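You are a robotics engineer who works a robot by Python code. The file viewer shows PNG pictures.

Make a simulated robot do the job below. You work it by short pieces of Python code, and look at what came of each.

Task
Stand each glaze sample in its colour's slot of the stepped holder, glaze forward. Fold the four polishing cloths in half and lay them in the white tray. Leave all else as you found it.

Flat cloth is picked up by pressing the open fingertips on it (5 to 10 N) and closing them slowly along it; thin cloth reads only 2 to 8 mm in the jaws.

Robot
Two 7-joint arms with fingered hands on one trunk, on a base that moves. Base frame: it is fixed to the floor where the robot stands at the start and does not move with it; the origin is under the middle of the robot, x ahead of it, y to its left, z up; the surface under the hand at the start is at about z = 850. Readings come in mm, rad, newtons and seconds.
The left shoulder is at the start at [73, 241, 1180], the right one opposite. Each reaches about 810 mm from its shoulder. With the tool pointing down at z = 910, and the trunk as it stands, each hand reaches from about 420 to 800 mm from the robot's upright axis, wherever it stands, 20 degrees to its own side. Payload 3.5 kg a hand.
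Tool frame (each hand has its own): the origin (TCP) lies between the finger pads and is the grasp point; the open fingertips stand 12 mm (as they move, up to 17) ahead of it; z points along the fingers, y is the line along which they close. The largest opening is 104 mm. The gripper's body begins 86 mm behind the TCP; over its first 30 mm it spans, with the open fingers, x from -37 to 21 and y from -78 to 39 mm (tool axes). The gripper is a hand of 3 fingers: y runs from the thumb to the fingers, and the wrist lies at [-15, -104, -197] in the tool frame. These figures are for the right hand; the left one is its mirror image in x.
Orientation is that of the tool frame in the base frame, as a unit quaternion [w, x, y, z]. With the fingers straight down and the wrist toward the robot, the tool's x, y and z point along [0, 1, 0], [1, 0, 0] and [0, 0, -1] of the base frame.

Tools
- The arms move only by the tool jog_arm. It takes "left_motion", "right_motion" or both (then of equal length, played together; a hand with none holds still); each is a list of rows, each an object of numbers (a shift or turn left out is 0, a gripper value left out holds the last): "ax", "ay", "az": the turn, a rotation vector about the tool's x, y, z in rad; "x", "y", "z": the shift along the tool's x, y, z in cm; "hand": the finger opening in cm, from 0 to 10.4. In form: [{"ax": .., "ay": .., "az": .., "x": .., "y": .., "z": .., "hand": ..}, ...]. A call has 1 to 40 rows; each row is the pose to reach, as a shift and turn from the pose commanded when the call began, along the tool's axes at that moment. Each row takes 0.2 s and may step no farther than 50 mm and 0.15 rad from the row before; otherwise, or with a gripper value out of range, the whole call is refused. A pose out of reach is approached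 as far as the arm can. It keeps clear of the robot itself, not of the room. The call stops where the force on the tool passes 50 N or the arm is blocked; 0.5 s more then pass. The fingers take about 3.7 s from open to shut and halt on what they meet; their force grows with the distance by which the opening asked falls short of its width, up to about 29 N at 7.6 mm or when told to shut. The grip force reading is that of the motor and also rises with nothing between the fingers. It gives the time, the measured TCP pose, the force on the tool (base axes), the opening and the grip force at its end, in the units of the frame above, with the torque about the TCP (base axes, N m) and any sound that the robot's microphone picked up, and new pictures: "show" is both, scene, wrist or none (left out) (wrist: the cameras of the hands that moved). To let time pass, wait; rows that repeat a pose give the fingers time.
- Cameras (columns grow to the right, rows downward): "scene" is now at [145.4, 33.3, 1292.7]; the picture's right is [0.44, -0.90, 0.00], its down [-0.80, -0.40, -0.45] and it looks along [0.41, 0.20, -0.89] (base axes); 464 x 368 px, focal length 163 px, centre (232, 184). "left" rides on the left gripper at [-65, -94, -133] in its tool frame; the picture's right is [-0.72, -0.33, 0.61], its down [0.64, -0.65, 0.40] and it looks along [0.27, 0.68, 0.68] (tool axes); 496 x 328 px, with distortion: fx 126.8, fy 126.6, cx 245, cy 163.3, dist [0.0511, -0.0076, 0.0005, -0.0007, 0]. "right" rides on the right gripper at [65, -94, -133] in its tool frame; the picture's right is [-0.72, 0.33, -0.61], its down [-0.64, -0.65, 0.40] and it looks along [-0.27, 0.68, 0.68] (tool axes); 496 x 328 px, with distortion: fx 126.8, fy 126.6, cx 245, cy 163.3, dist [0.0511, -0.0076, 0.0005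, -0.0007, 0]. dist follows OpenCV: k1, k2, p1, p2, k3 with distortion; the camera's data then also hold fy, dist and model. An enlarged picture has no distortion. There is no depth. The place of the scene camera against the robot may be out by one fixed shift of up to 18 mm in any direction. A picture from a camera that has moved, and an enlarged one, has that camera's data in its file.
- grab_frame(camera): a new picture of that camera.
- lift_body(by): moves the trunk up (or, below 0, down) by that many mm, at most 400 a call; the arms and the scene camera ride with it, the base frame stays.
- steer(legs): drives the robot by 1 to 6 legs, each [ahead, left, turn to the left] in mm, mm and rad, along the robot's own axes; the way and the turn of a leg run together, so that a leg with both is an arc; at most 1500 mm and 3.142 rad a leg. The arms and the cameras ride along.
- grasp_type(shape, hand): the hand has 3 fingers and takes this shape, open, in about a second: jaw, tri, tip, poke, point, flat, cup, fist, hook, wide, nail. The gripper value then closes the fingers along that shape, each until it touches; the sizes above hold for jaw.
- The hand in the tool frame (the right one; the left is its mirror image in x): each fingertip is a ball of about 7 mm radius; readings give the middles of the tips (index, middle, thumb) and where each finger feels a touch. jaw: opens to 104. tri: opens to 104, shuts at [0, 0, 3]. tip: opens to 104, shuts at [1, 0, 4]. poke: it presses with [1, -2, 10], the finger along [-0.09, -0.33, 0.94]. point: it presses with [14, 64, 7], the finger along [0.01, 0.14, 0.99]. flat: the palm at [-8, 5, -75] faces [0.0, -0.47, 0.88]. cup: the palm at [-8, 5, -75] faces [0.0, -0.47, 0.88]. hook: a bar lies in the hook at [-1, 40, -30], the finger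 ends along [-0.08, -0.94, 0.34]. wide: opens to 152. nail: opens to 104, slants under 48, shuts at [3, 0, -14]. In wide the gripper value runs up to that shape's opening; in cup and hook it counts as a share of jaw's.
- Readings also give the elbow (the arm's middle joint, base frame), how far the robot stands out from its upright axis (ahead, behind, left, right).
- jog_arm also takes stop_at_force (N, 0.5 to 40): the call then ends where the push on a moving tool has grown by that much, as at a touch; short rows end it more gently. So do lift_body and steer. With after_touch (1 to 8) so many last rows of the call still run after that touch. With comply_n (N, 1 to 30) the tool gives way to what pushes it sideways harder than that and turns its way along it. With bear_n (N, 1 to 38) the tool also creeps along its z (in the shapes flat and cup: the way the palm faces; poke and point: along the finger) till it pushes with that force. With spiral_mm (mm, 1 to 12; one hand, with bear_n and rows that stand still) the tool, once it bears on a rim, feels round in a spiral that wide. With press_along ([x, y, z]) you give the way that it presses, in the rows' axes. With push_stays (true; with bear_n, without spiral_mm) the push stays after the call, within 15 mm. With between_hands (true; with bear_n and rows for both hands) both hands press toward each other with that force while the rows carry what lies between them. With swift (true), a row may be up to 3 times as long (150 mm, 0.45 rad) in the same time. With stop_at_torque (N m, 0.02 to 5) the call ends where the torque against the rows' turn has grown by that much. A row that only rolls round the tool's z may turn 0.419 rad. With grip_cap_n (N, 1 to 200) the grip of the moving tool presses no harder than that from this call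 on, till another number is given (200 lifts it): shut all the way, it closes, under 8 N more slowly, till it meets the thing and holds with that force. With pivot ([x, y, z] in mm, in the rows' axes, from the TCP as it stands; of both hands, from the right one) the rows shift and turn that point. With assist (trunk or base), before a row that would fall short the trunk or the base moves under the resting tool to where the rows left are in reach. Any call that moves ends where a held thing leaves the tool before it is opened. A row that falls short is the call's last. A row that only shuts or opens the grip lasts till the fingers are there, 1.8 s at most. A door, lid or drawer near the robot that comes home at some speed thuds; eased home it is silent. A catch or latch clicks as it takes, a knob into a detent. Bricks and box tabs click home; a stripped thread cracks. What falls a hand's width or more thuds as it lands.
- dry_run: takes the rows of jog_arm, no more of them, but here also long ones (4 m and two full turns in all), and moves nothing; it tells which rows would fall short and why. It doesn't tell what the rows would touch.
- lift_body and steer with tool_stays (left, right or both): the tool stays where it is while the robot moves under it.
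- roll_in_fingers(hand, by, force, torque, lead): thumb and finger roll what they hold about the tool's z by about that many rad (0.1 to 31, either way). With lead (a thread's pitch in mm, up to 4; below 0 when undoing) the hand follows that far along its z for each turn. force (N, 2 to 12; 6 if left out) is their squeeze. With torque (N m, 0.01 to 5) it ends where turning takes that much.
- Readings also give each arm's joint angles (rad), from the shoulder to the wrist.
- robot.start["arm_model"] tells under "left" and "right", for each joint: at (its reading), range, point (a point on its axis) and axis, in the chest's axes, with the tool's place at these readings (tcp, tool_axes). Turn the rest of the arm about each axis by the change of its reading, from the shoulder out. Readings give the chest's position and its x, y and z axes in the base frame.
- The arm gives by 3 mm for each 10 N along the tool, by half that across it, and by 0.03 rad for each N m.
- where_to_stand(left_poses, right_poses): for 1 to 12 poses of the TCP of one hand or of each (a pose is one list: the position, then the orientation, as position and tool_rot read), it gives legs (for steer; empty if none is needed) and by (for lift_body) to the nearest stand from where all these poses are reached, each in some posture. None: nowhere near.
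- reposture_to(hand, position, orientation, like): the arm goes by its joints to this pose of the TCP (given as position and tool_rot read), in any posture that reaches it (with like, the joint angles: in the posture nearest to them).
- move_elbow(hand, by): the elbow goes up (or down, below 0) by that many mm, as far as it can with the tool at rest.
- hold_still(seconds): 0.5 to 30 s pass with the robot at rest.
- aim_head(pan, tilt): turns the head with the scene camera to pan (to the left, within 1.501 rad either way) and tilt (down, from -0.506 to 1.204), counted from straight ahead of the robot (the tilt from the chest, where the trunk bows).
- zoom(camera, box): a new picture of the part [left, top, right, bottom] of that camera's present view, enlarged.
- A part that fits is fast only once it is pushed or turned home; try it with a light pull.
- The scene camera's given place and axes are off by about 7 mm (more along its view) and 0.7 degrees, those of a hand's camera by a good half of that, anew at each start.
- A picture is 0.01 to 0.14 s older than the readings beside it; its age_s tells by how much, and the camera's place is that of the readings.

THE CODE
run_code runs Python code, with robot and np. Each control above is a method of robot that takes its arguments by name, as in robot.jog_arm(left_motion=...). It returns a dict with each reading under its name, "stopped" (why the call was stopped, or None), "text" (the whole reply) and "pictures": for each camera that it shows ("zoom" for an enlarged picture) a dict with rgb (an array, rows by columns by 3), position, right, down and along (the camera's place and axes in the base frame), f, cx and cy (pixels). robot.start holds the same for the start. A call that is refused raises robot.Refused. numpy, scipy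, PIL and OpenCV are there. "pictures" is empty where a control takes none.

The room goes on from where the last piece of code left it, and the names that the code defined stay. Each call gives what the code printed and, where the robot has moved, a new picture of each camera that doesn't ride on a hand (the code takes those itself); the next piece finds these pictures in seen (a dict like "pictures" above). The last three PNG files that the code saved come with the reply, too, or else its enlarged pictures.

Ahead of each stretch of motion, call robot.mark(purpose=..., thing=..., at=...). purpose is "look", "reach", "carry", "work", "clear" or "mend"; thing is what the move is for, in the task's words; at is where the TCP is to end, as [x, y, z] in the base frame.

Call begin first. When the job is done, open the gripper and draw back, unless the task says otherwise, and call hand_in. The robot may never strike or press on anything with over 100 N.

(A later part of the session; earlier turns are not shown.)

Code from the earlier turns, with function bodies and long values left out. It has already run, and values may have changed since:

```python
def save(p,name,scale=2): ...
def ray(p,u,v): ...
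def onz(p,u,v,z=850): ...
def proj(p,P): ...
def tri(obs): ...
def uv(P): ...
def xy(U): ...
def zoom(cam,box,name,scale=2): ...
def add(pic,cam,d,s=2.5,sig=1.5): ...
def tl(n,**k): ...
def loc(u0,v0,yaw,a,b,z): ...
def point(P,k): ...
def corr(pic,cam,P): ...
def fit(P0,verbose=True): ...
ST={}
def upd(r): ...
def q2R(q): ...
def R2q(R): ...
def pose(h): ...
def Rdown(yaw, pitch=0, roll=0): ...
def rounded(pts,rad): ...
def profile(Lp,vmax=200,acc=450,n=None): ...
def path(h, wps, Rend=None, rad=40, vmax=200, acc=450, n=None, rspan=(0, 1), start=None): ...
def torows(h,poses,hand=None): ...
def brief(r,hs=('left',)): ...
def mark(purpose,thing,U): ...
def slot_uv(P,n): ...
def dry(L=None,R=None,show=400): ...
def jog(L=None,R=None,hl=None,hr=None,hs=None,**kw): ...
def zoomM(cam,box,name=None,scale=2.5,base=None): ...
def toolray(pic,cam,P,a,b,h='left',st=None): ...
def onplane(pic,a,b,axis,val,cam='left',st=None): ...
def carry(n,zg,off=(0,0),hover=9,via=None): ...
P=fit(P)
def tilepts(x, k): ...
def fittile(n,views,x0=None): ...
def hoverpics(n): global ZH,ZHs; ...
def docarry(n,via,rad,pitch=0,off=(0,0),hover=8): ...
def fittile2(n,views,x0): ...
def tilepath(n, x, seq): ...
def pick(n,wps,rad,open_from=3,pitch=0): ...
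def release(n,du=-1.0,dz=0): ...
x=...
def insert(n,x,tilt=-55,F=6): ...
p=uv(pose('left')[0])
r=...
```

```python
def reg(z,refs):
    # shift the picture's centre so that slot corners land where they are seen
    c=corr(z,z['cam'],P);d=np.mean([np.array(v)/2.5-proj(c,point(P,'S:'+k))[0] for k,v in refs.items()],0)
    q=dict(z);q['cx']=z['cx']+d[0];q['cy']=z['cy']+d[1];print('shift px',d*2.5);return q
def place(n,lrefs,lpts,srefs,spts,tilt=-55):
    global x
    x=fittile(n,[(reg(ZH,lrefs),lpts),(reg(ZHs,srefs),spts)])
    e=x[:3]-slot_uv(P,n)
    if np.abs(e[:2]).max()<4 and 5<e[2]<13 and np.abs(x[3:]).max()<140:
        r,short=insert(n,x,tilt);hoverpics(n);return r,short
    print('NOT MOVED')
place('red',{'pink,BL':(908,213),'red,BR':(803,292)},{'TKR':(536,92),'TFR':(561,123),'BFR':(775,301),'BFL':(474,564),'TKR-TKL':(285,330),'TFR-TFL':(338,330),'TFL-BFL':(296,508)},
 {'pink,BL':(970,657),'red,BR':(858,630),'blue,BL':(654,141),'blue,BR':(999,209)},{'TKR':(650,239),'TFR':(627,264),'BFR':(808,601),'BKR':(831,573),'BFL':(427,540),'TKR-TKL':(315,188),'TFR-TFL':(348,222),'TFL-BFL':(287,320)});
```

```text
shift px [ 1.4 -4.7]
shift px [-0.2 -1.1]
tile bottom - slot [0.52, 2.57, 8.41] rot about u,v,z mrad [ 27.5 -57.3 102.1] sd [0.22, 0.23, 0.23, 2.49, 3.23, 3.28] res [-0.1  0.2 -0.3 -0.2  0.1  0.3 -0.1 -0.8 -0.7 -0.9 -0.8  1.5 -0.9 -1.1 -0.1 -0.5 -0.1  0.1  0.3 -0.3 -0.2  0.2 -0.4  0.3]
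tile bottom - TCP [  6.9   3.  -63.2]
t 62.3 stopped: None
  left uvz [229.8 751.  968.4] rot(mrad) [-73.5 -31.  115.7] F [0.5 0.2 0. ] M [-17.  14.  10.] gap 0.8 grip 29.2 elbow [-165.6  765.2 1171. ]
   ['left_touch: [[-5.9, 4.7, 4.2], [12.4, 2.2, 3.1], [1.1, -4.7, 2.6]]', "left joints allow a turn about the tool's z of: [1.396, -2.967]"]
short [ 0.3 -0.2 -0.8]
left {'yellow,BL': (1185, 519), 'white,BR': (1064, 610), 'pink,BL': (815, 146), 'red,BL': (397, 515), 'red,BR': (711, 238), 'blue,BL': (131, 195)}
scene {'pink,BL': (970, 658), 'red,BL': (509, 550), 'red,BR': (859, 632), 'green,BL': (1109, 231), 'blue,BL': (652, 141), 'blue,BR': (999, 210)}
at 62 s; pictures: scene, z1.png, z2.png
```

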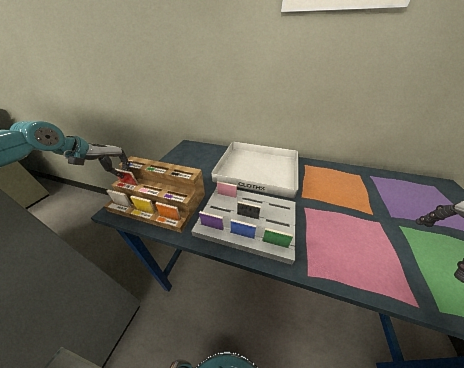

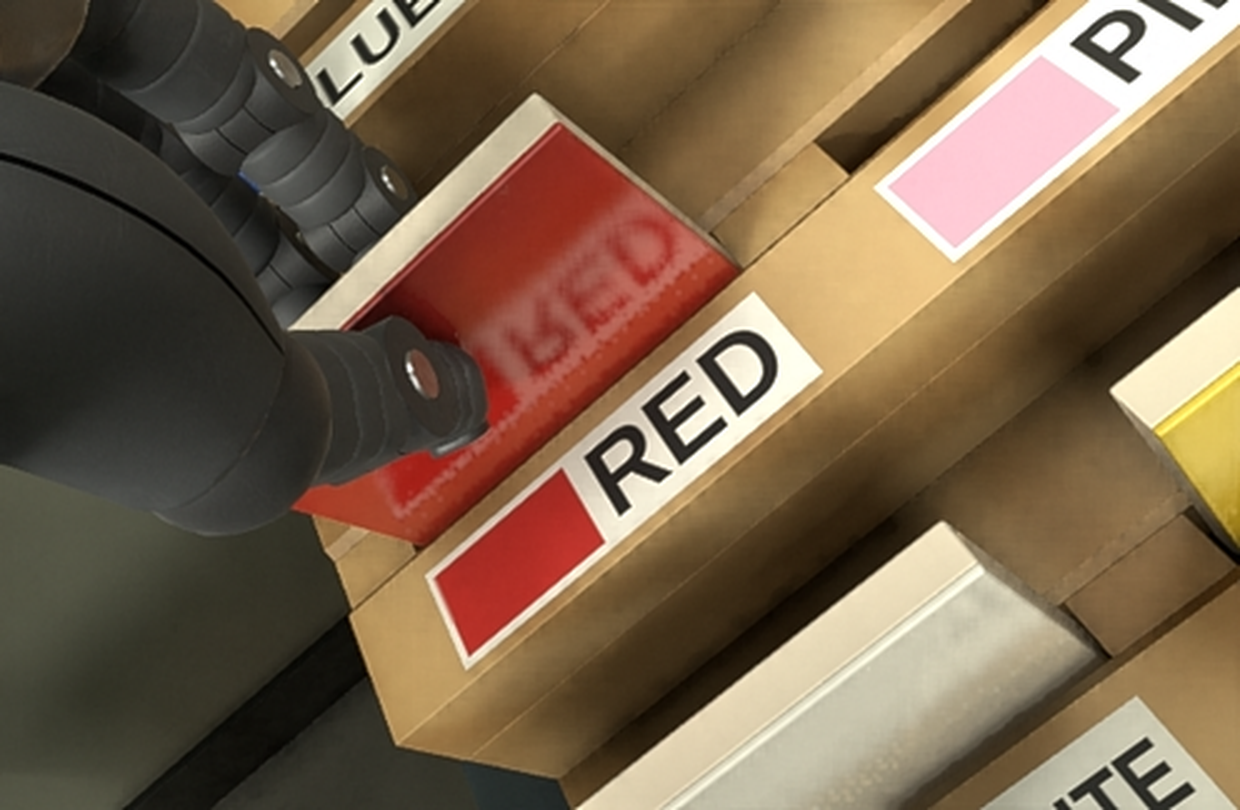

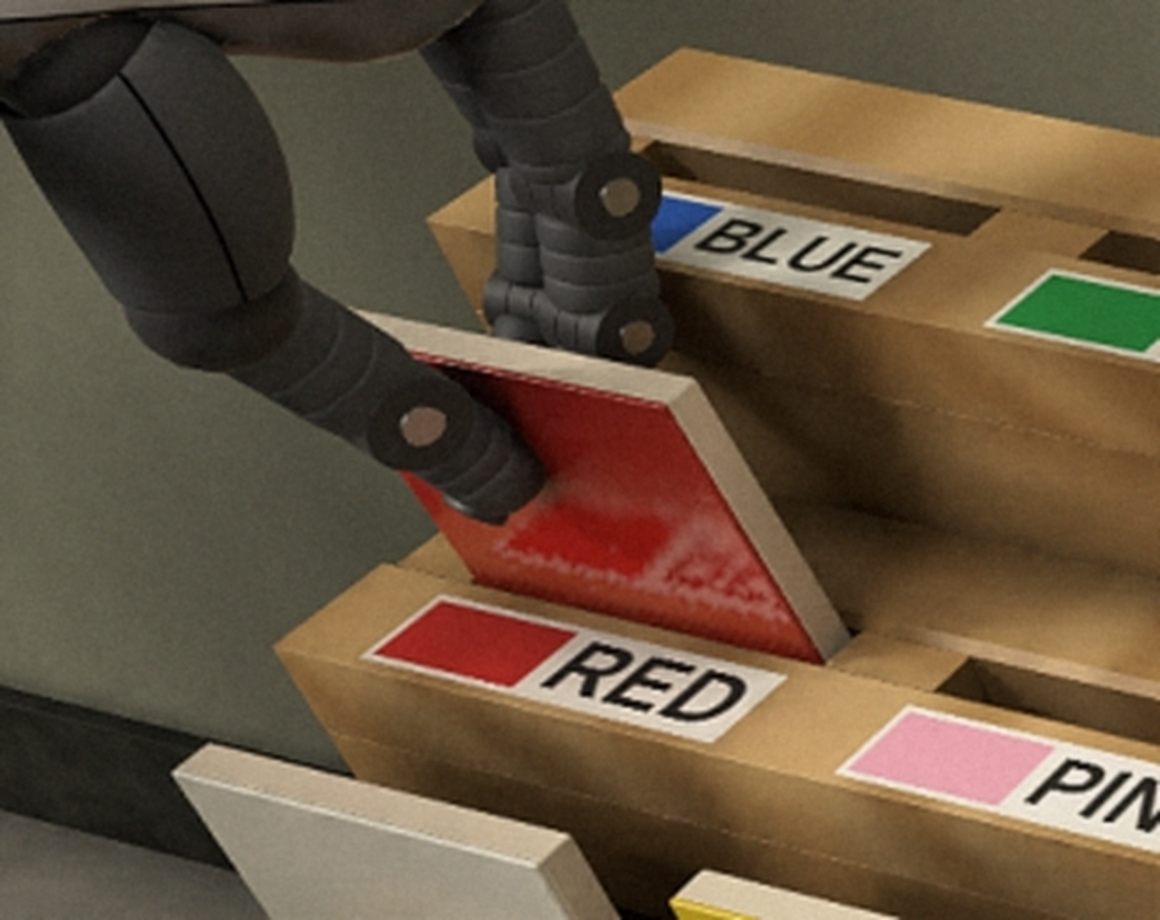

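```python
release('red',du=-1.0,dz=0)
p=uv(pose('left')[0])
r=pick('pink',[[p[0]-3,p[1],1022],[235,490,1018]],rad=[22,60,25])
if 0.3<r['left_finger_gap']<6 and r['stopped'] is None:
    r=docarry('pink',(1018,[[226,420,1020]],1018),[25,45,22],pitch=-0.08,off=(-6,-0.5),hover=8)
```

```text
t 63.4 stopped: None
  left uvz [228.3 751.2 969.6] rot(mrad) [-73.5 -31.  115.7] F [-0.9  0.1  0.6] M [50. 40. 60.] gap 13.7 grip 0.1 elbow [-166.5  765.5 1172. ]
   ['left_mean force: [0.0, -0.09, -0.4]', 'left_touch: [-, [13.2, 35.5, -6.2], -]', 'right_mean force: [-0.08, 0.51, -0.38]', "left joints allow a turn about the tool's z of: [1.222, -2.967]"]
t 68.2 stopped: None
  left uvz [324.4 400.3 914.3] rot(mrad) [-7.5  3.4  9.4] F [-0.2  0.6  0.3] M [-60. -38. -40.] gap 3.8 grip 29.1 elbow [  32.8  622.1 1075. ]
   ['left_mean force: [-0.11, 0.14, 0.32]', 'left_touch: [[-5.7, 4.3, 3.6], [9.3, 4.7, 2.7], [-0.2, -2.4, 2.2]]', 'right_mean force: [-0.17, 0.41, -0.03]', "left joints allow a turn about the tool's z of: [1.745, -1.92]"]
t 71.6 stopped: None
  left uvz [229.3 651.6 994.1] rot(mrad) [-72.8   1.8  12.2] F [-0.3 -0.5 -0.2] M [75. 14. 30.] gap 3.0 grip 29.0 elbow [-151.7  763.1 1165. ]
   ['left_touch: [[-6.3, 4.0, 2.7], [10.0, 3.9, 3.2], [-1.0, -4.0, 2.8]]', "left joints allow a turn about the tool's z of: [2.967, -2.618]"]
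left {'yellow,BR': (1118, 669), 'purple,BL': (910, 218), 'pink,BL': (489, 525), 'pink,BR': (802, 297), 'red,BL': (155, 768), 'red,BR': (404, 587), 'green,BL': (253, 212), 'blue,BR': (178, 278)}
scene {'purple,BL': (981, 665), 'pink,BL': (485, 550), 'pink,BR': (862, 637), 'red,BL': (24, 442), 'red,BR': (374, 524), 'black,BL': (1115, 220), 'green,BL': (624, 123), 'green,BR': (997, 196), 'blue,BL': (167, 32), 'blue,BR': (514, 101)}
at 72 s; pictures: scene, z1.png, z2.png
```

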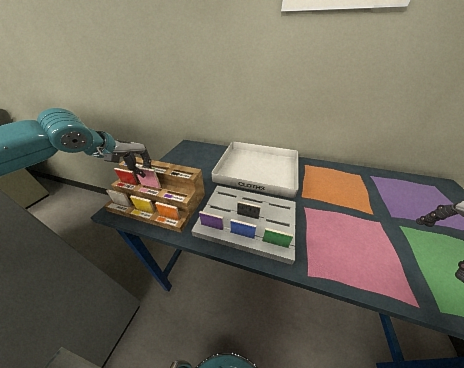

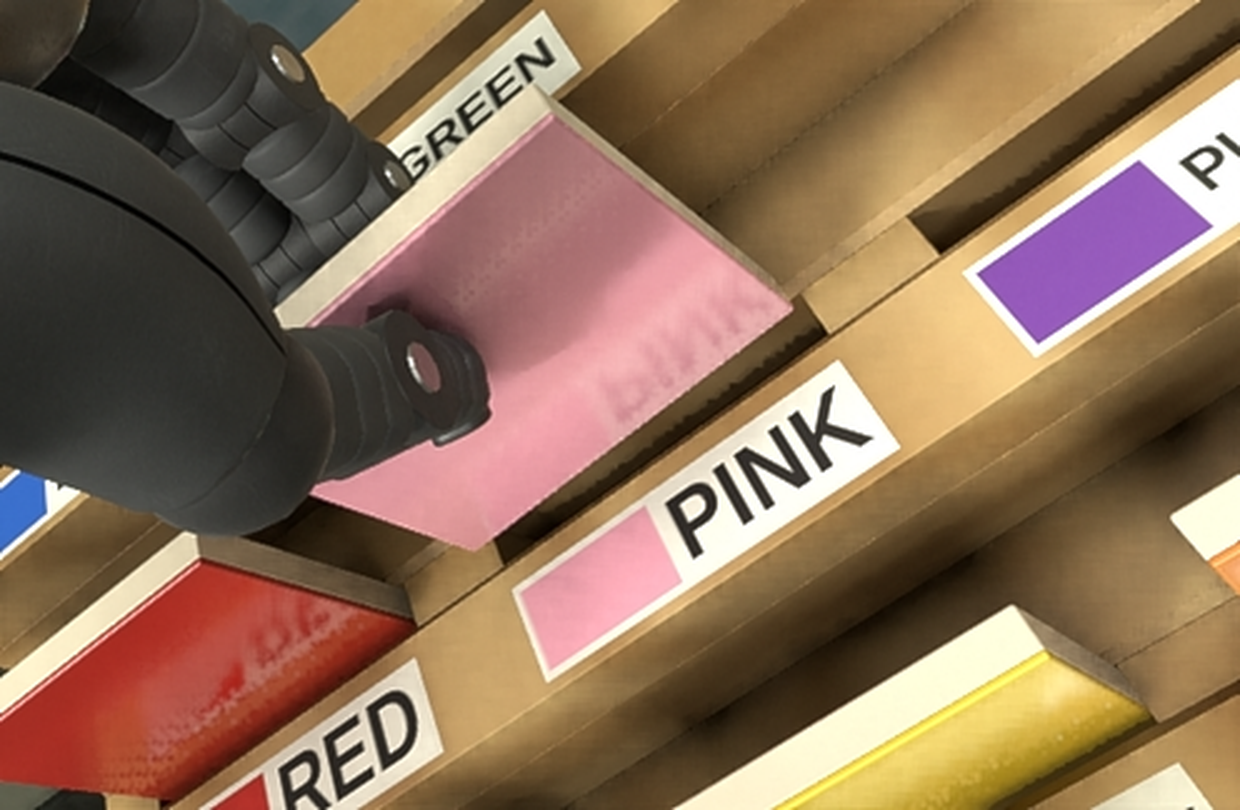

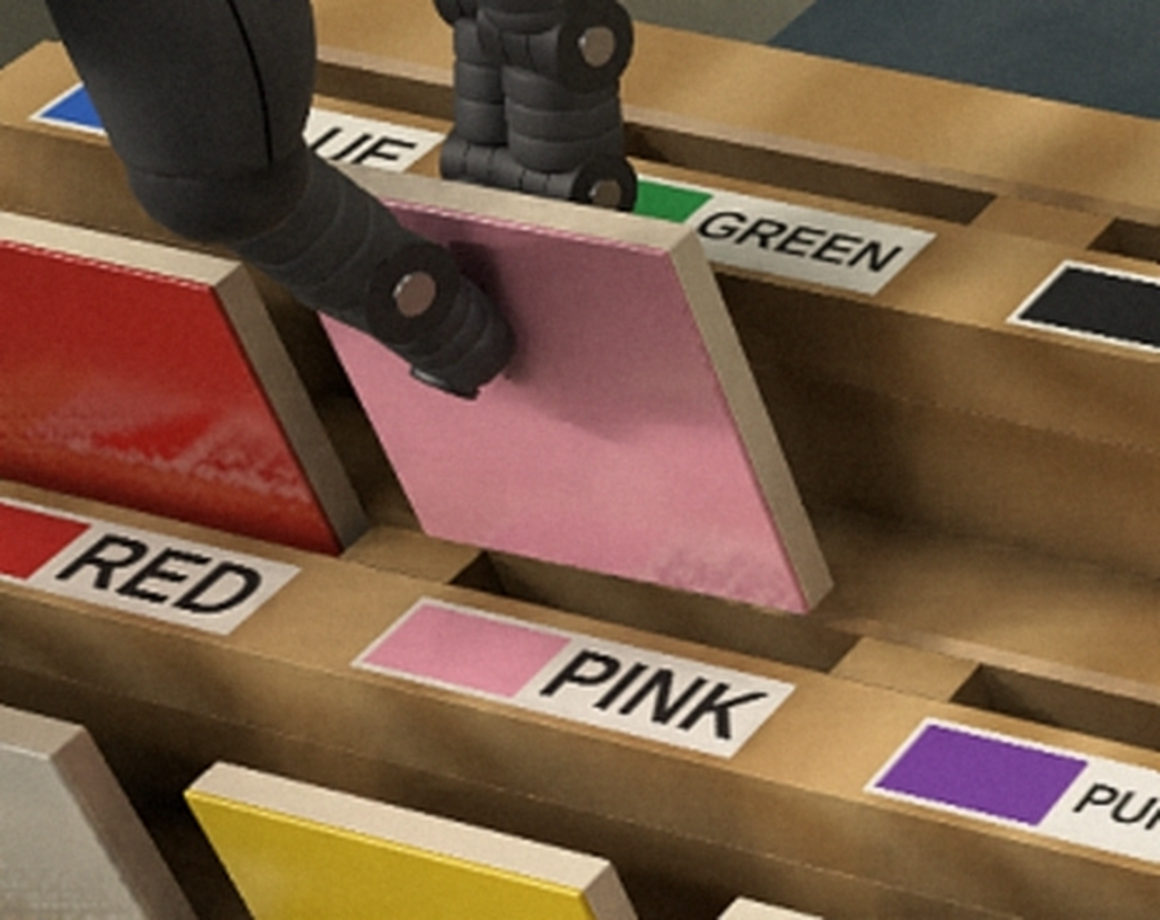

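```python
place('pink',{'purple,BL':(908,215),'pink,BR':(802,294)},{'TKR':(532,83),'TFR':(555,115),'BFR':(793,309),'BFL':(475,551),'TKR-TKL':(273,309),'TFR-TFL':(311,326),'TFL-BFL':(309,495)},
 {'purple,BL':(979,663),'pink,BR':(860,636),'pink,BL':(484,549),'black,BL':(1114,219),'green,BR':(995,196)},{'TKR':(693,226),'TFR':(671,254),'BFR':(808,613),'BKR':(833,583),'BFL':(425,533),'TKR-TKL':(345,166),'TFR-TFL':(385,203),'TFL-BFL':(321,317)});
```

```text
shift px [-0.7 -2.6]
shift px [-1.8 -0.9]
tile bottom - slot [-0.45, 0.1, 9.67] rot about u,v,z mrad [ 1.4 -8.9 30.9] sd [0.25, 0.24, 0.28, 2.44, 3.32, 3.3] res [ 0.5 -0.3 -0.5 -0.3 -0.9 -1.2 -0.7  0.2 -1.8 -0.5 -1.1  1.2  0.4 -1.9 -0.3 -0.  -0.  -0.3  1.2 -0.   0.7  1.3  0.7  0.4]
tile bottom - TCP [  4.8  -0.  -60.8]
t 74.4 stopped: None
  left uvz [227.8 651.6 966.5] rot(mrad) [-125.    -2.5   47.5] F [ 0.5  0.7 -0.4] M [-102.   95.  -80.] gap 3.0 grip 28.9 elbow [-163.6  764.8 1168. ]
   ['left_touch: [[-6.5, 3.6, 3.0], [10.3, 4.0, 2.8], [-1.6, -4.5, 3.3]]', "left joints allow a turn about the tool's z of: [3.142, -2.618]"]
short [ 0.3 -0.4  0.1]
left {'orange,BL': (1223, 560), 'yellow,BR': (1087, 647), 'purple,BL': (843, 150), 'pink,BL': (405, 503), 'pink,BR': (731, 241), 'red,BL': (55, 784), 'red,BR': (316, 574), 'green,BL': (159, 172), 'blue,BR': (83, 246)}
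scene {'purple,BL': (981, 665), 'pink,BL': (485, 550), 'pink,BR': (862, 637), 'red,BL': (24, 442), 'red,BR': (374, 524), 'black,BL': (1115, 220), 'green,BL': (624, 123), 'green,BR': (997, 196), 'blue,BL': (167, 32), 'blue,BR': (514, 101)}
at 74 s; pictures: scene, z1.png, z2.png
```

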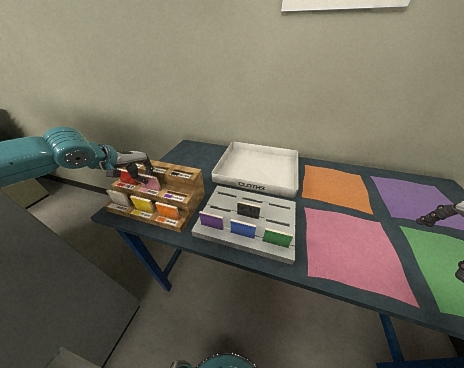

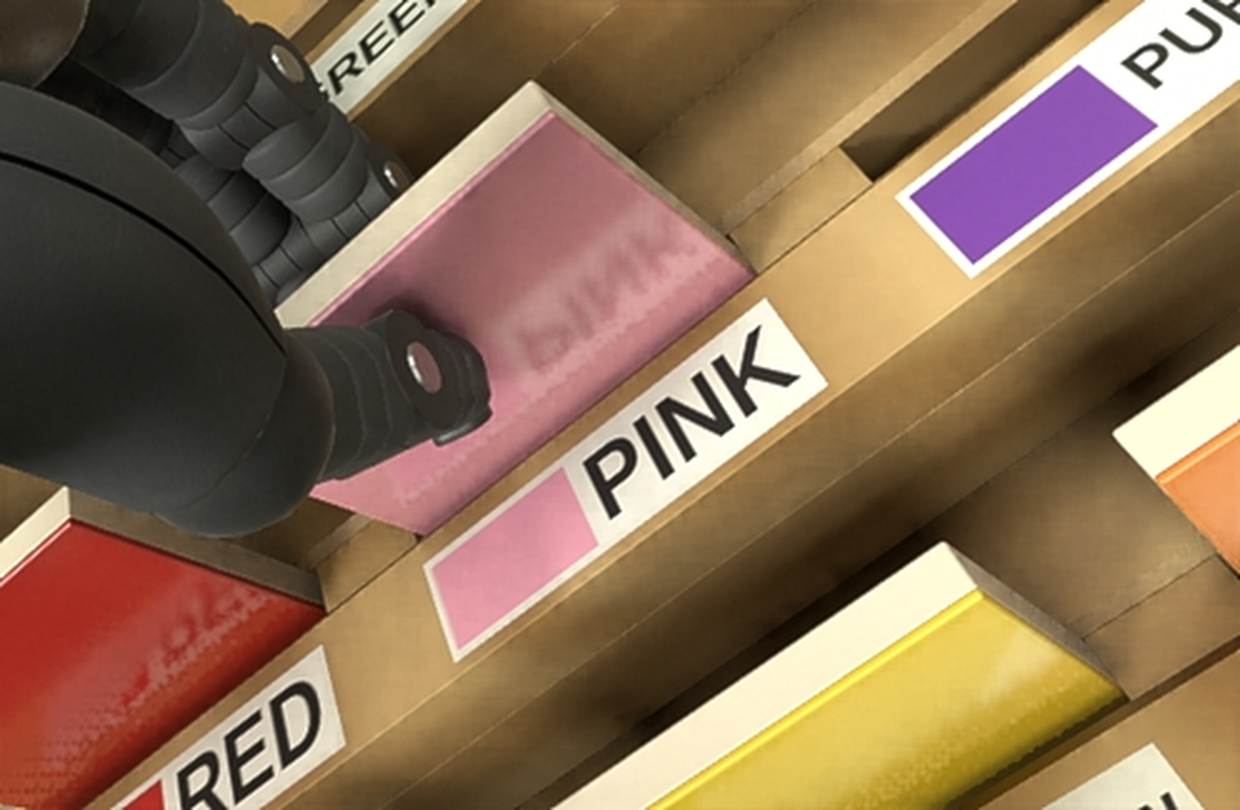

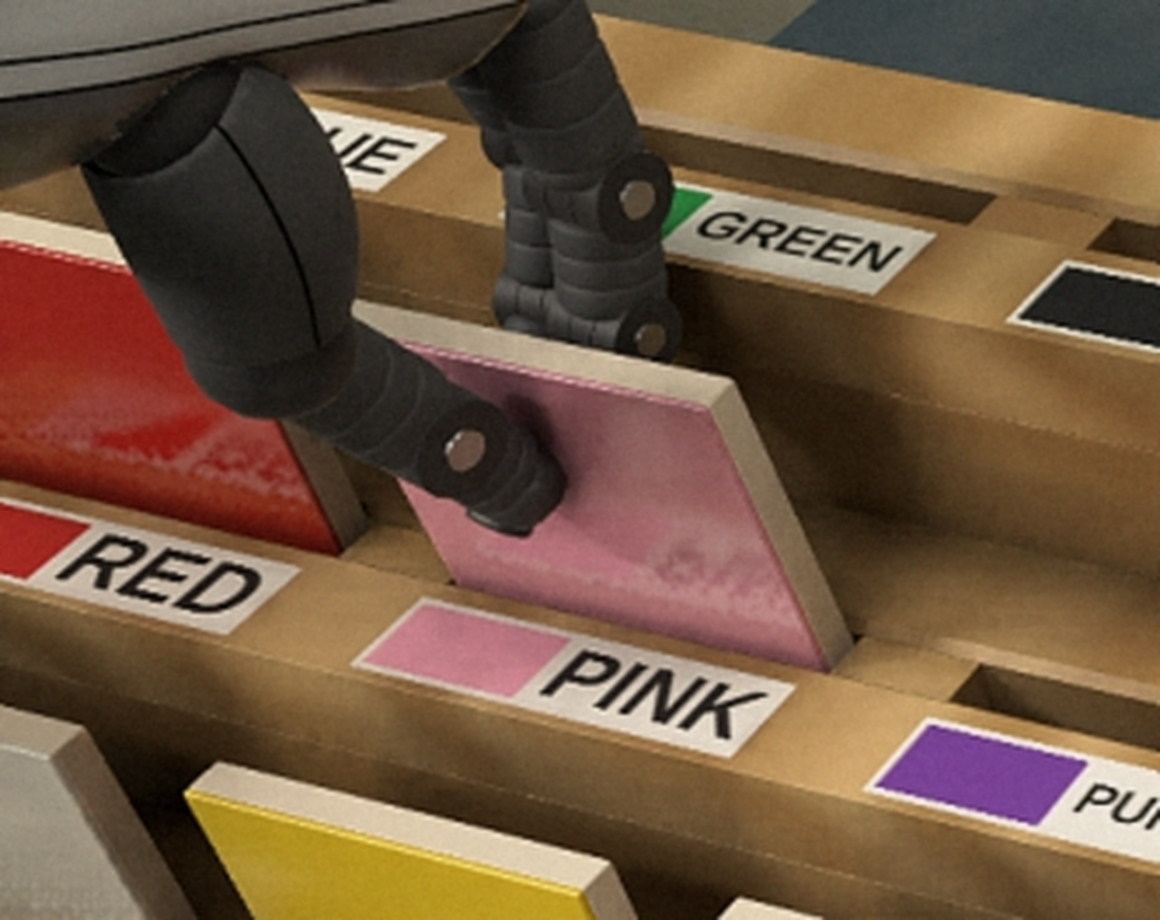

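```python
release('pink',du=-1.0,dz=0)
p=uv(pose('left')[0])
r=pick('purple',[[p[0]-3,p[1],1022]],rad=[22,30])
if 0.3<r['left_finger_gap']<6 and r['stopped'] is None:
    r=docarry('purple',(1015,[],1018),[25,22],pitch=-0.08,off=(-6,-0.5),hover=8)
```

```text
t 75.5 stopped: None
  left uvz [226.8 651.4 966.4] rot(mrad) [-125.    -2.5   47.5] F [0.3 0.2 0.7] M [-42. 132. -40.] gap 11.0 grip 0.1 elbow [-164.6  765.  1168. ]
   ['left_mean force: [0.06, 0.49, 0.47]', 'right_mean force: [0.0, 0.21, -0.06]', "left joints allow a turn about the tool's z of: [3.142, -2.618]"]
t 79.8 stopped: None
  left uvz [173.3 402.3 916.6] rot(mrad) [ 4.1  1.9 12.2] F [ 1.4 -0.1  0.1] M [  4.  20. -40.] gap 8.0 grip 29.3 elbow [ -20.9  679.3 1069. ]
   ['left_mean force: [1.06, 0.49, 0.48]', 'left_touch: [[-5.4, 3.3, 1.3], [9.2, 2.3, 3.7], [0.2, -5.4, 1.6]]', 'right_mean force: [-0.01, 0.15, 0.32]', "left joints allow a turn about the tool's z of: [4.189, -1.571]"]
at 80 s; pictures: scene
```

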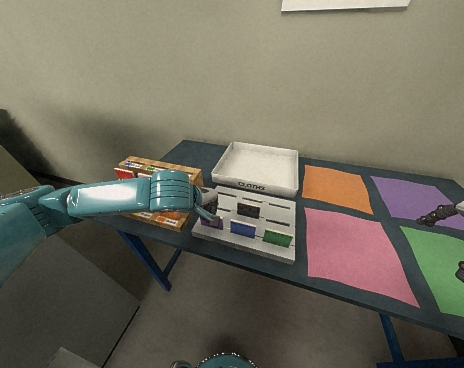

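```python
print(r['left_fingertips'])
Z8=zoomM('left',[215,145,325,240],'z1.png')
```

```text
[[-6.4, 6.4, 1.8], [9.4, 7.3, 4.4], [-0.5, -9.9, 0.8]]
at 80 s; pictures: z1.png
```

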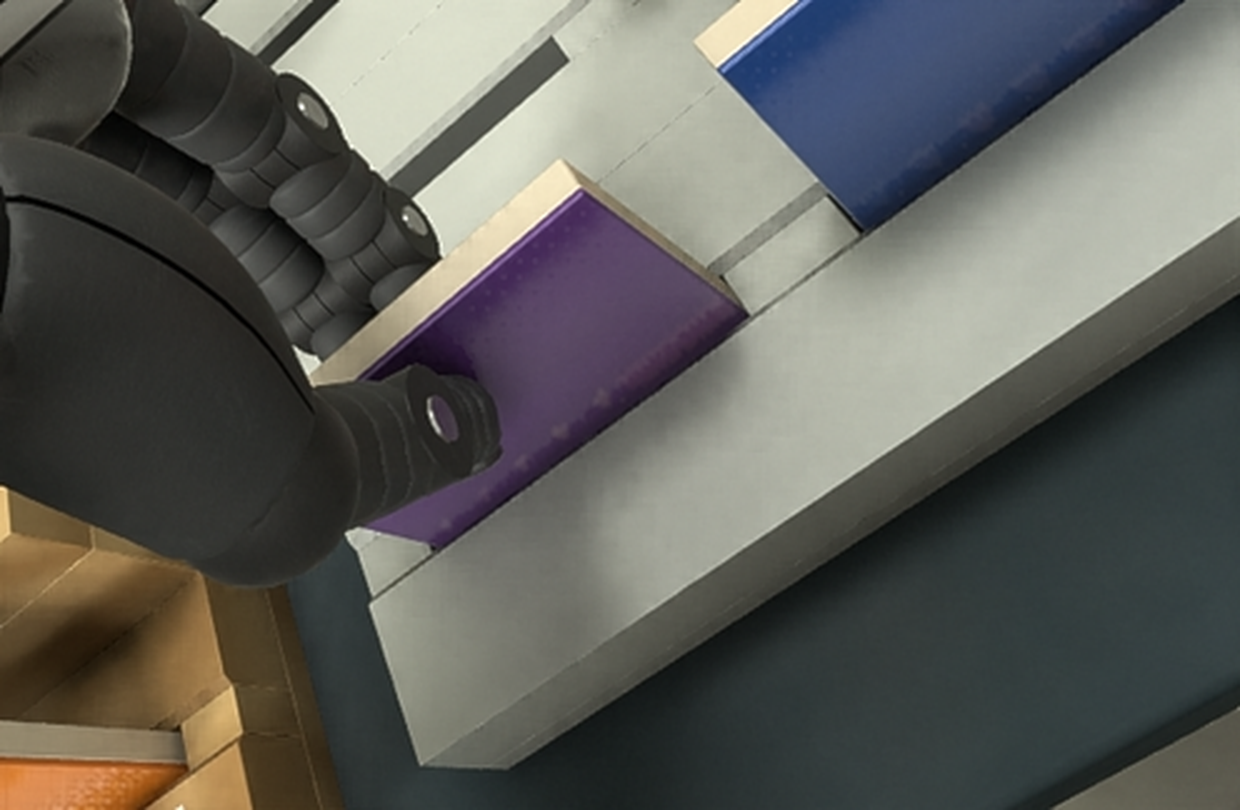

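```python
r=docarry('purple',(1015,[],1018),[25,22],pitch=-0.08,off=(-6,-0.5),hover=8)
```

```text
t 82.3 stopped: None
  left uvz [227.1 551.1 993.3] rot(mrad) [-77.8  -4.4  16.3] F [ 0.2 -0.1 -0.7] M [-5. 22. 10.] gap 5.7 grip 29.7 elbow [-103.  747. 1135.]
   ['left_touch: [[-9.8, 0.8, 1.1], [10.1, 1.6, 2.9], [0.0, -6.0, 2.1]]', "left joints allow a turn about the tool's z of: [3.491, -2.269]"]
left {'orange,BR': (1109, 667), 'purple,BL': (482, 523), 'purple,BR': (794, 295), 'pink,BL': (148, 768), 'pink,BR': (397, 585), 'black,BL': (247, 210), 'green,BR': (172, 277)}
scene {'purple,BL': (440, 542), 'purple,BR': (846, 636), 'pink,BR': (321, 514), 'black,BL': (574, 97), 'black,BR': (975, 177), 'green,BL': (84, 0), 'green,BR': (456, 74)}
at 82 s; pictures: scene, z1.png, z2.png
```

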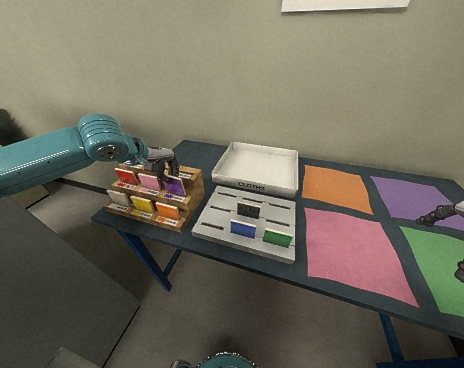

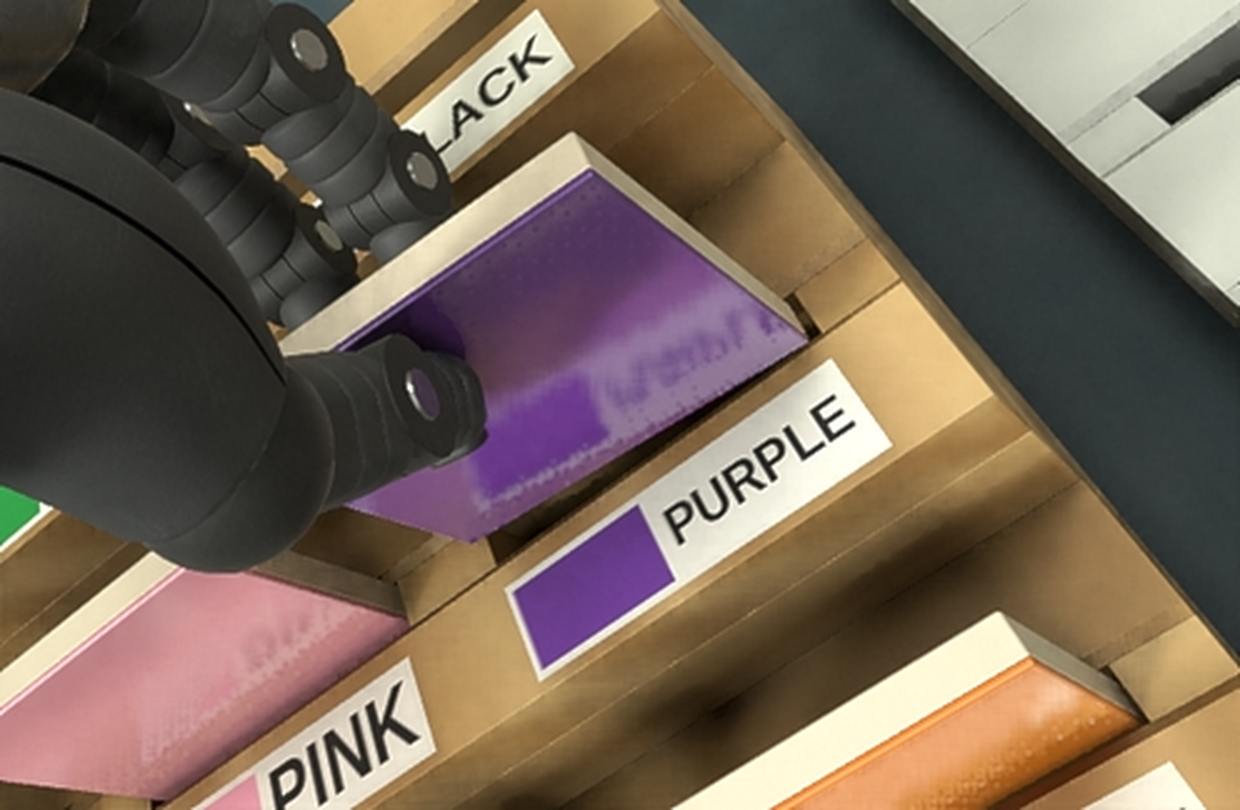

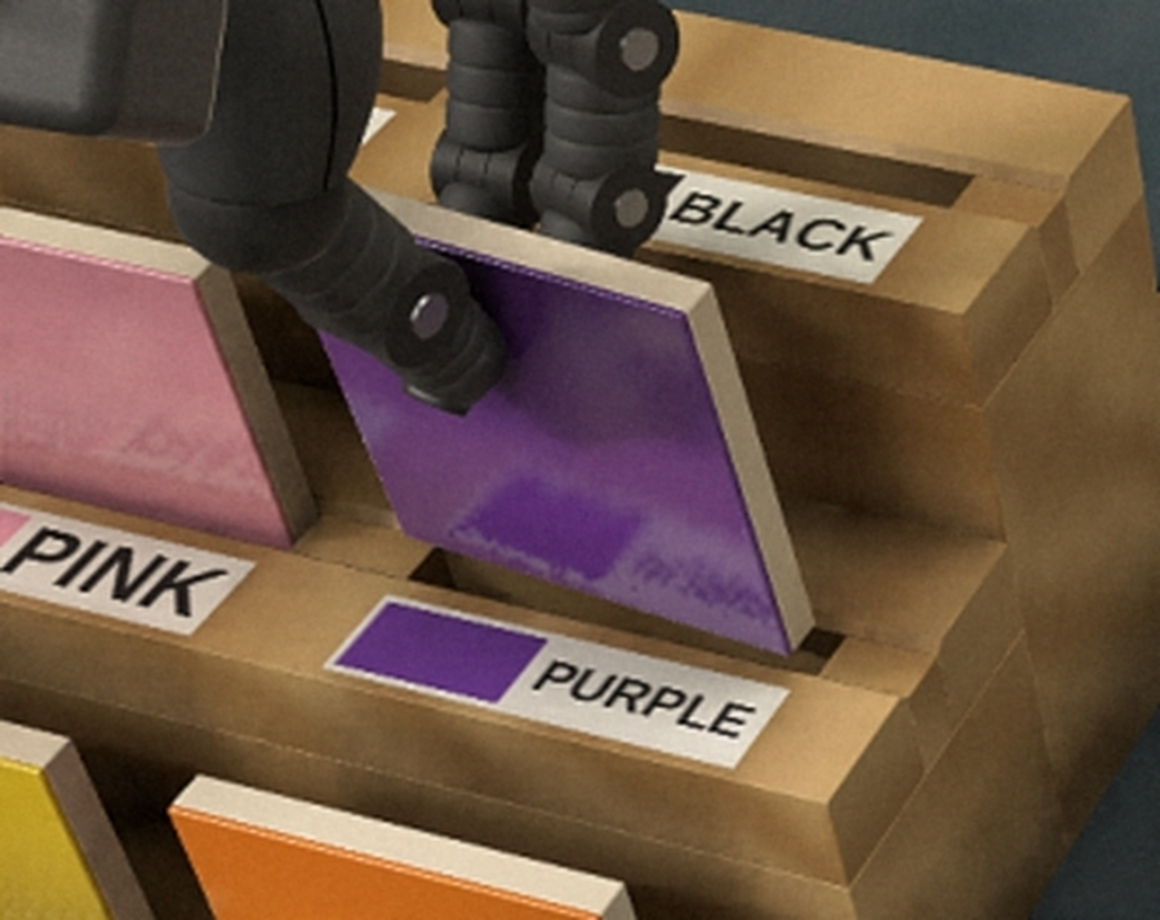

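```python
place('purple',{'purple,BR':(793,293),'pink,BR':(396,581)},{'TKR':(572,130),'TFR':(594,168),'BFR':(809,342),'BFL':(473,543),'TKR-TKL':(277,346),'TFR-TFL':(337,349),'TFL-BFL':(343,506)},
 {'purple,BR':(845,635),'black,BR':(974,177)},{'TKR':(708,285),'TFR':(688,318),'BFR':(791,656),'BKR':(813,622),'BFL':(406,533),'TKR-TKL':(372,191),'TFR-TFL':(415,238),'TFL-BFL':(321,335)});
```

```text
shift px [-1. -3.]
shift px [-1.1 -0.4]
tile bottom - slot [-2.02, 0.13, 6.04] rot about u,v,z mrad [ 13.3 -64.7 -71.2] sd [0.3, 0.26, 0.38, 2.37, 3.1, 3.14] res [ 0.8 -0.1 -0.1  0.4 -0.6 -2.4 -0.8 -0.   0.4 -0.6 -1.4  1.7  0.1 -2.1 -1.  -0.8 -0.1  0.2  1.5 -1.1  1.2  0.6 -0.7  0.2]
tile bottom - TCP [  4.1   0.4 -63.7]
t 84.4 stopped: stopped in row 8 (left hand): the force on the tool changed by as much as was asked; the commanded pose now lies on the row's line, as far along as the tool got
  left uvz [230. 555. 987.] rot(mrad) [-73.7 -53.8 -54.9] F [-0.1  0.4  0.4] M [-87. -21. -60.] gap 6.8 grip 28.9 elbow [-105.   747.5 1133. ]
   ['left_touch: [[-4.3, 3.4, 1.9], [9.6, 2.6, 2.5], [1.1, -5.2, 1.9]]', "left joints allow a turn about the tool's z of: [3.491, -2.269]", "stopped in row 8 (left hand): the force on the tool changed by as much as was asked; the commanded pose now lies on the row's line, as far along as the tool got"]
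short [-0.2  3.  17.4]
left {'orange,BR': (1093, 711), 'purple,BL': (463, 510), 'purple,BR': (805, 306), 'pink,BL': (102, 726), 'pink,BR': (371, 565), 'red,BR': (29, 770), 'black,BL': (247, 172), 'green,BR': (165, 233)}
scene {'purple,BL': (440, 542), 'purple,BR': (845, 636), 'pink,BR': (321, 514), 'black,BL': (574, 97), 'black,BR': (974, 176), 'green,BL': (83, 0), 'green,BR': (456, 74)}
at 84 s; pictures: scene, z1.png, z2.png
```

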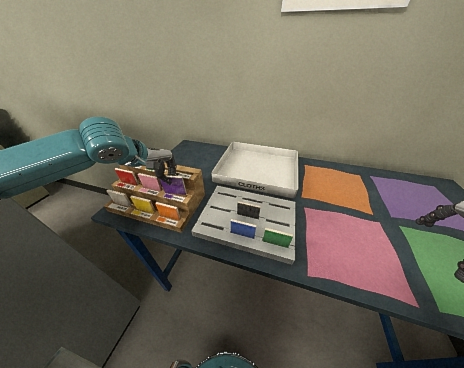

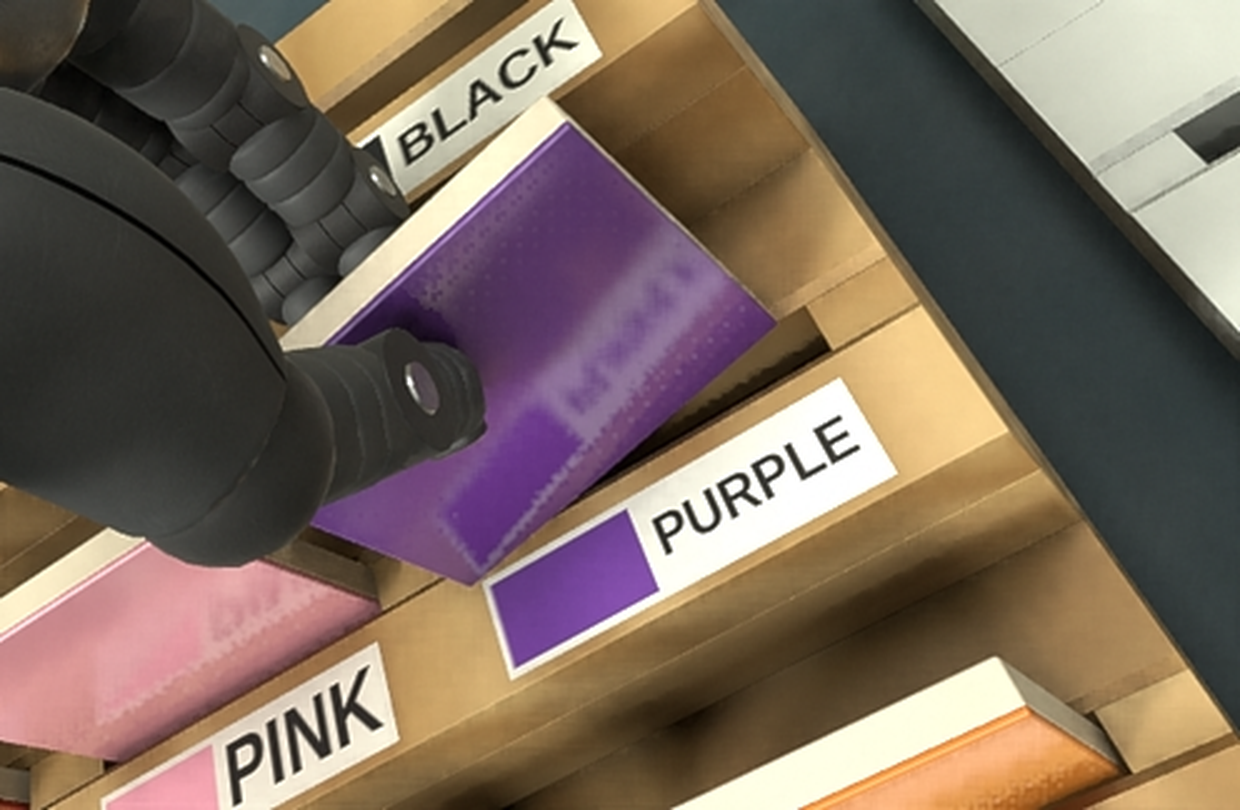

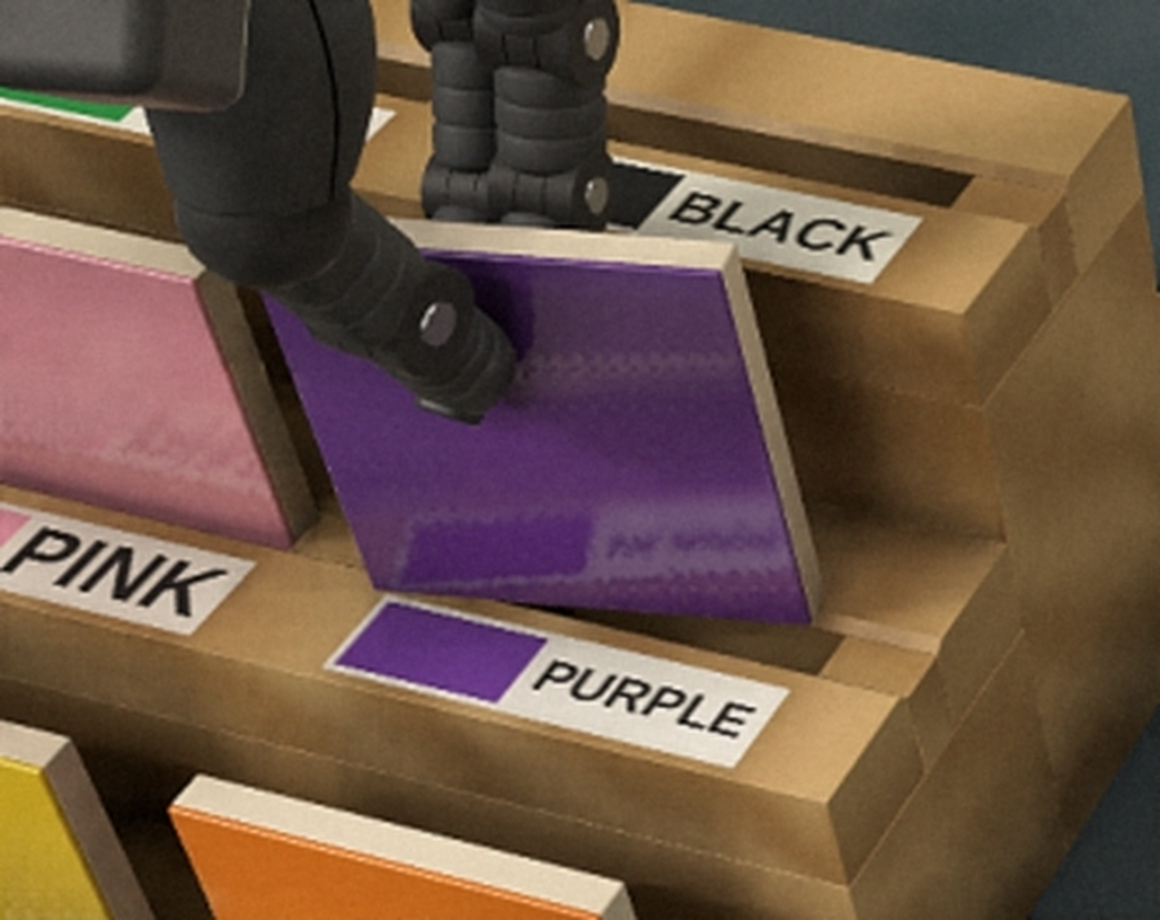

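```python
s=slot_uv(P,'purple')
x=fittile('purple',[(reg(ZH,{'purple,BR':(805,304)}),{'TKR':(547,96),'TFR':(571,122),'BFR':(777,321),'BFL':(471,586),'TKR-TKL':(280,341),'TFR-TFL':(326,346),'TFL-BFL':(311,525)}),
 (reg(ZHs,{'purple,BR':(845,635),'black,BR':(974,177)}),{'TKR':(735,244),'TFR':(722,271),'BFR':(811,624),'BKR':(822,594),'BFL':(375,588),'TKR-TKL':(392,221),'TFR-TFL':(422,251),'TFL-BFL':(261,291)})],np.array([s[0],s[1],s[2]+2,0,-50,150.]))
for k in ('BFR','BFL','BKR','BKL'): print(k,uv(tilepts(x,k))-s)
print(ST['left_fingertips'])
Za=zoomM('left',[228,152,312,240],'z1.png')
print(np.abs(Za['rgb'].astype(float)-ZH['rgb']).mean())
```

```text
shift px [-0.2 -1.8]
shift px [-0.3 -0.1]
tile bottom - slot [0.12, 4.33, 0.12] rot about u,v,z mrad [  3.4 -15.4 191.4] sd [0.29, 0.25, 0.36, 2.56, 3.37, 3.93] res [-0.6 -1.5 -0.2 -0.3  0.1 -0.3 -0.5 -0.3  0.1 -0.5 -1.2  0.1  0.1 -1.2  1.4 -0.4  0.2  0.8  0.1 -1.1  0.7  0.6 -0.7  0.2]
tile bottom - TCP [  3.4   0.7 -63.3]
BFR [  3.3 -33.   -0. ]
BFL [-10.   40.4   0.1]
BKR [ 10.2 -31.8   0.1]
BKL [-3.  41.7  0.2]
[[-3.7, 7.0, 2.5], [10.7, 5.4, 2.5], [0.0, -10.0, 2.2]]
0.7280818564980751
at 84 s; pictures: z1.png
```

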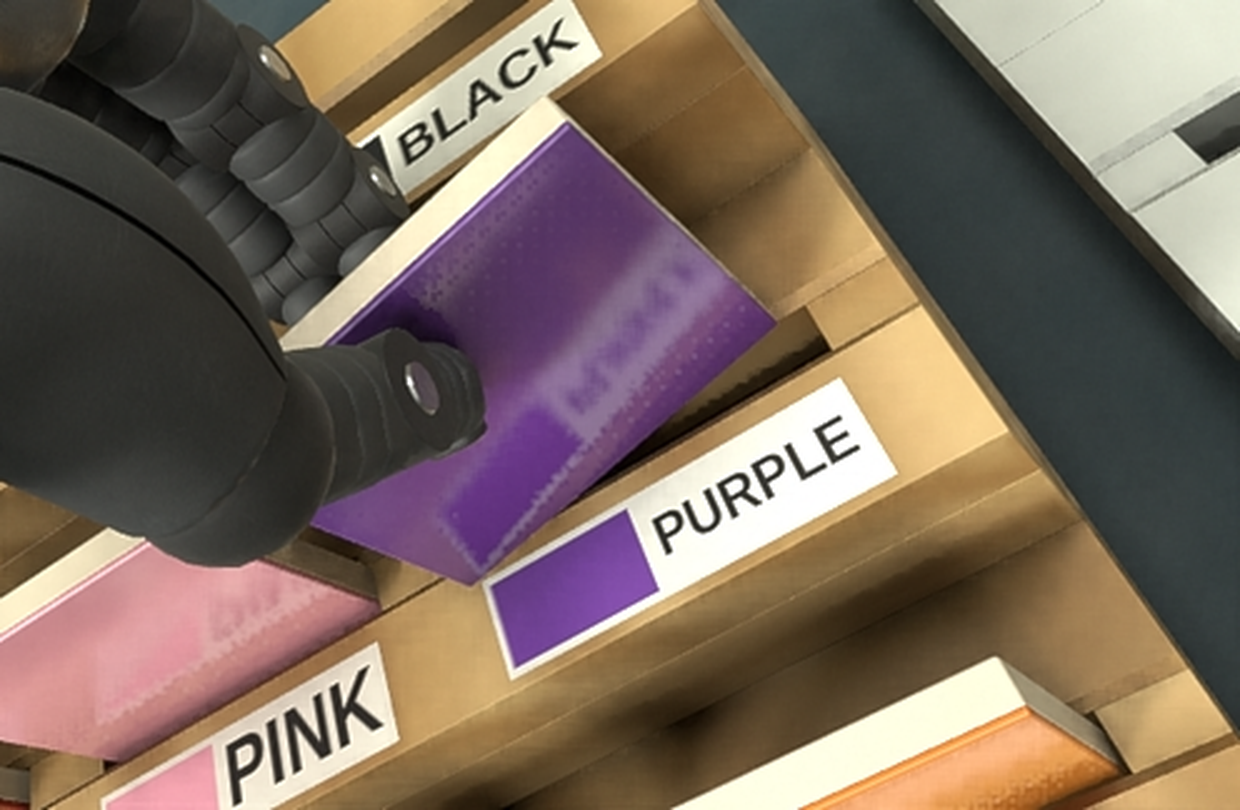

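```python
seq=[(0.1,4.3,3,3,-20,0),(0,3,5.5,0,-30,.3),(0,1,6,-10,-45,.7),(0,-0.8,6,-20,-50,1)]
ps=tilepath('purple',x,seq)
mark('mend','purple glaze sample',uv(ps[-1][0]))
r=jog(ps,grip_cap_n=18)
print(r['left_fingertips'])
hoverpics('purple')
```

```text
t 85.7 stopped: None
  left uvz [228.1 553.3 991.6] rot(mrad) [-102.3  -79.8  136.8] F [ 0.4  0.1 -0.7] M [-38.  60. -20.] gap 6.5 grip 18.1 elbow [-121.9  754.4 1143. ]
   ['left_touch: [[-6.1, 2.4, 1.6], [10.3, 1.1, 3.7], [1.3, -5.9, 1.9]]', "left joints allow a turn about the tool's z of: [3.316, -2.443]"]
[[-6.5, 6.9, 2.1], [10.6, 6.2, 4.3], [0.8, -11.4, 2.0]]
left {'orange,BR': (1105, 663), 'purple,BL': (469, 562), 'purple,BR': (773, 304), 'pink,BR': (381, 636), 'black,BL': (218, 249), 'green,BR': (139, 322)}
scene {'purple,BL': (440, 542), 'purple,BR': (846, 636), 'pink,BR': (321, 514), 'black,BL': (574, 97), 'black,BR': (975, 177), 'green,BL': (83, 0), 'green,BR': (456, 74)}
at 86 s; pictures: scene, z1.png, z2.png
```

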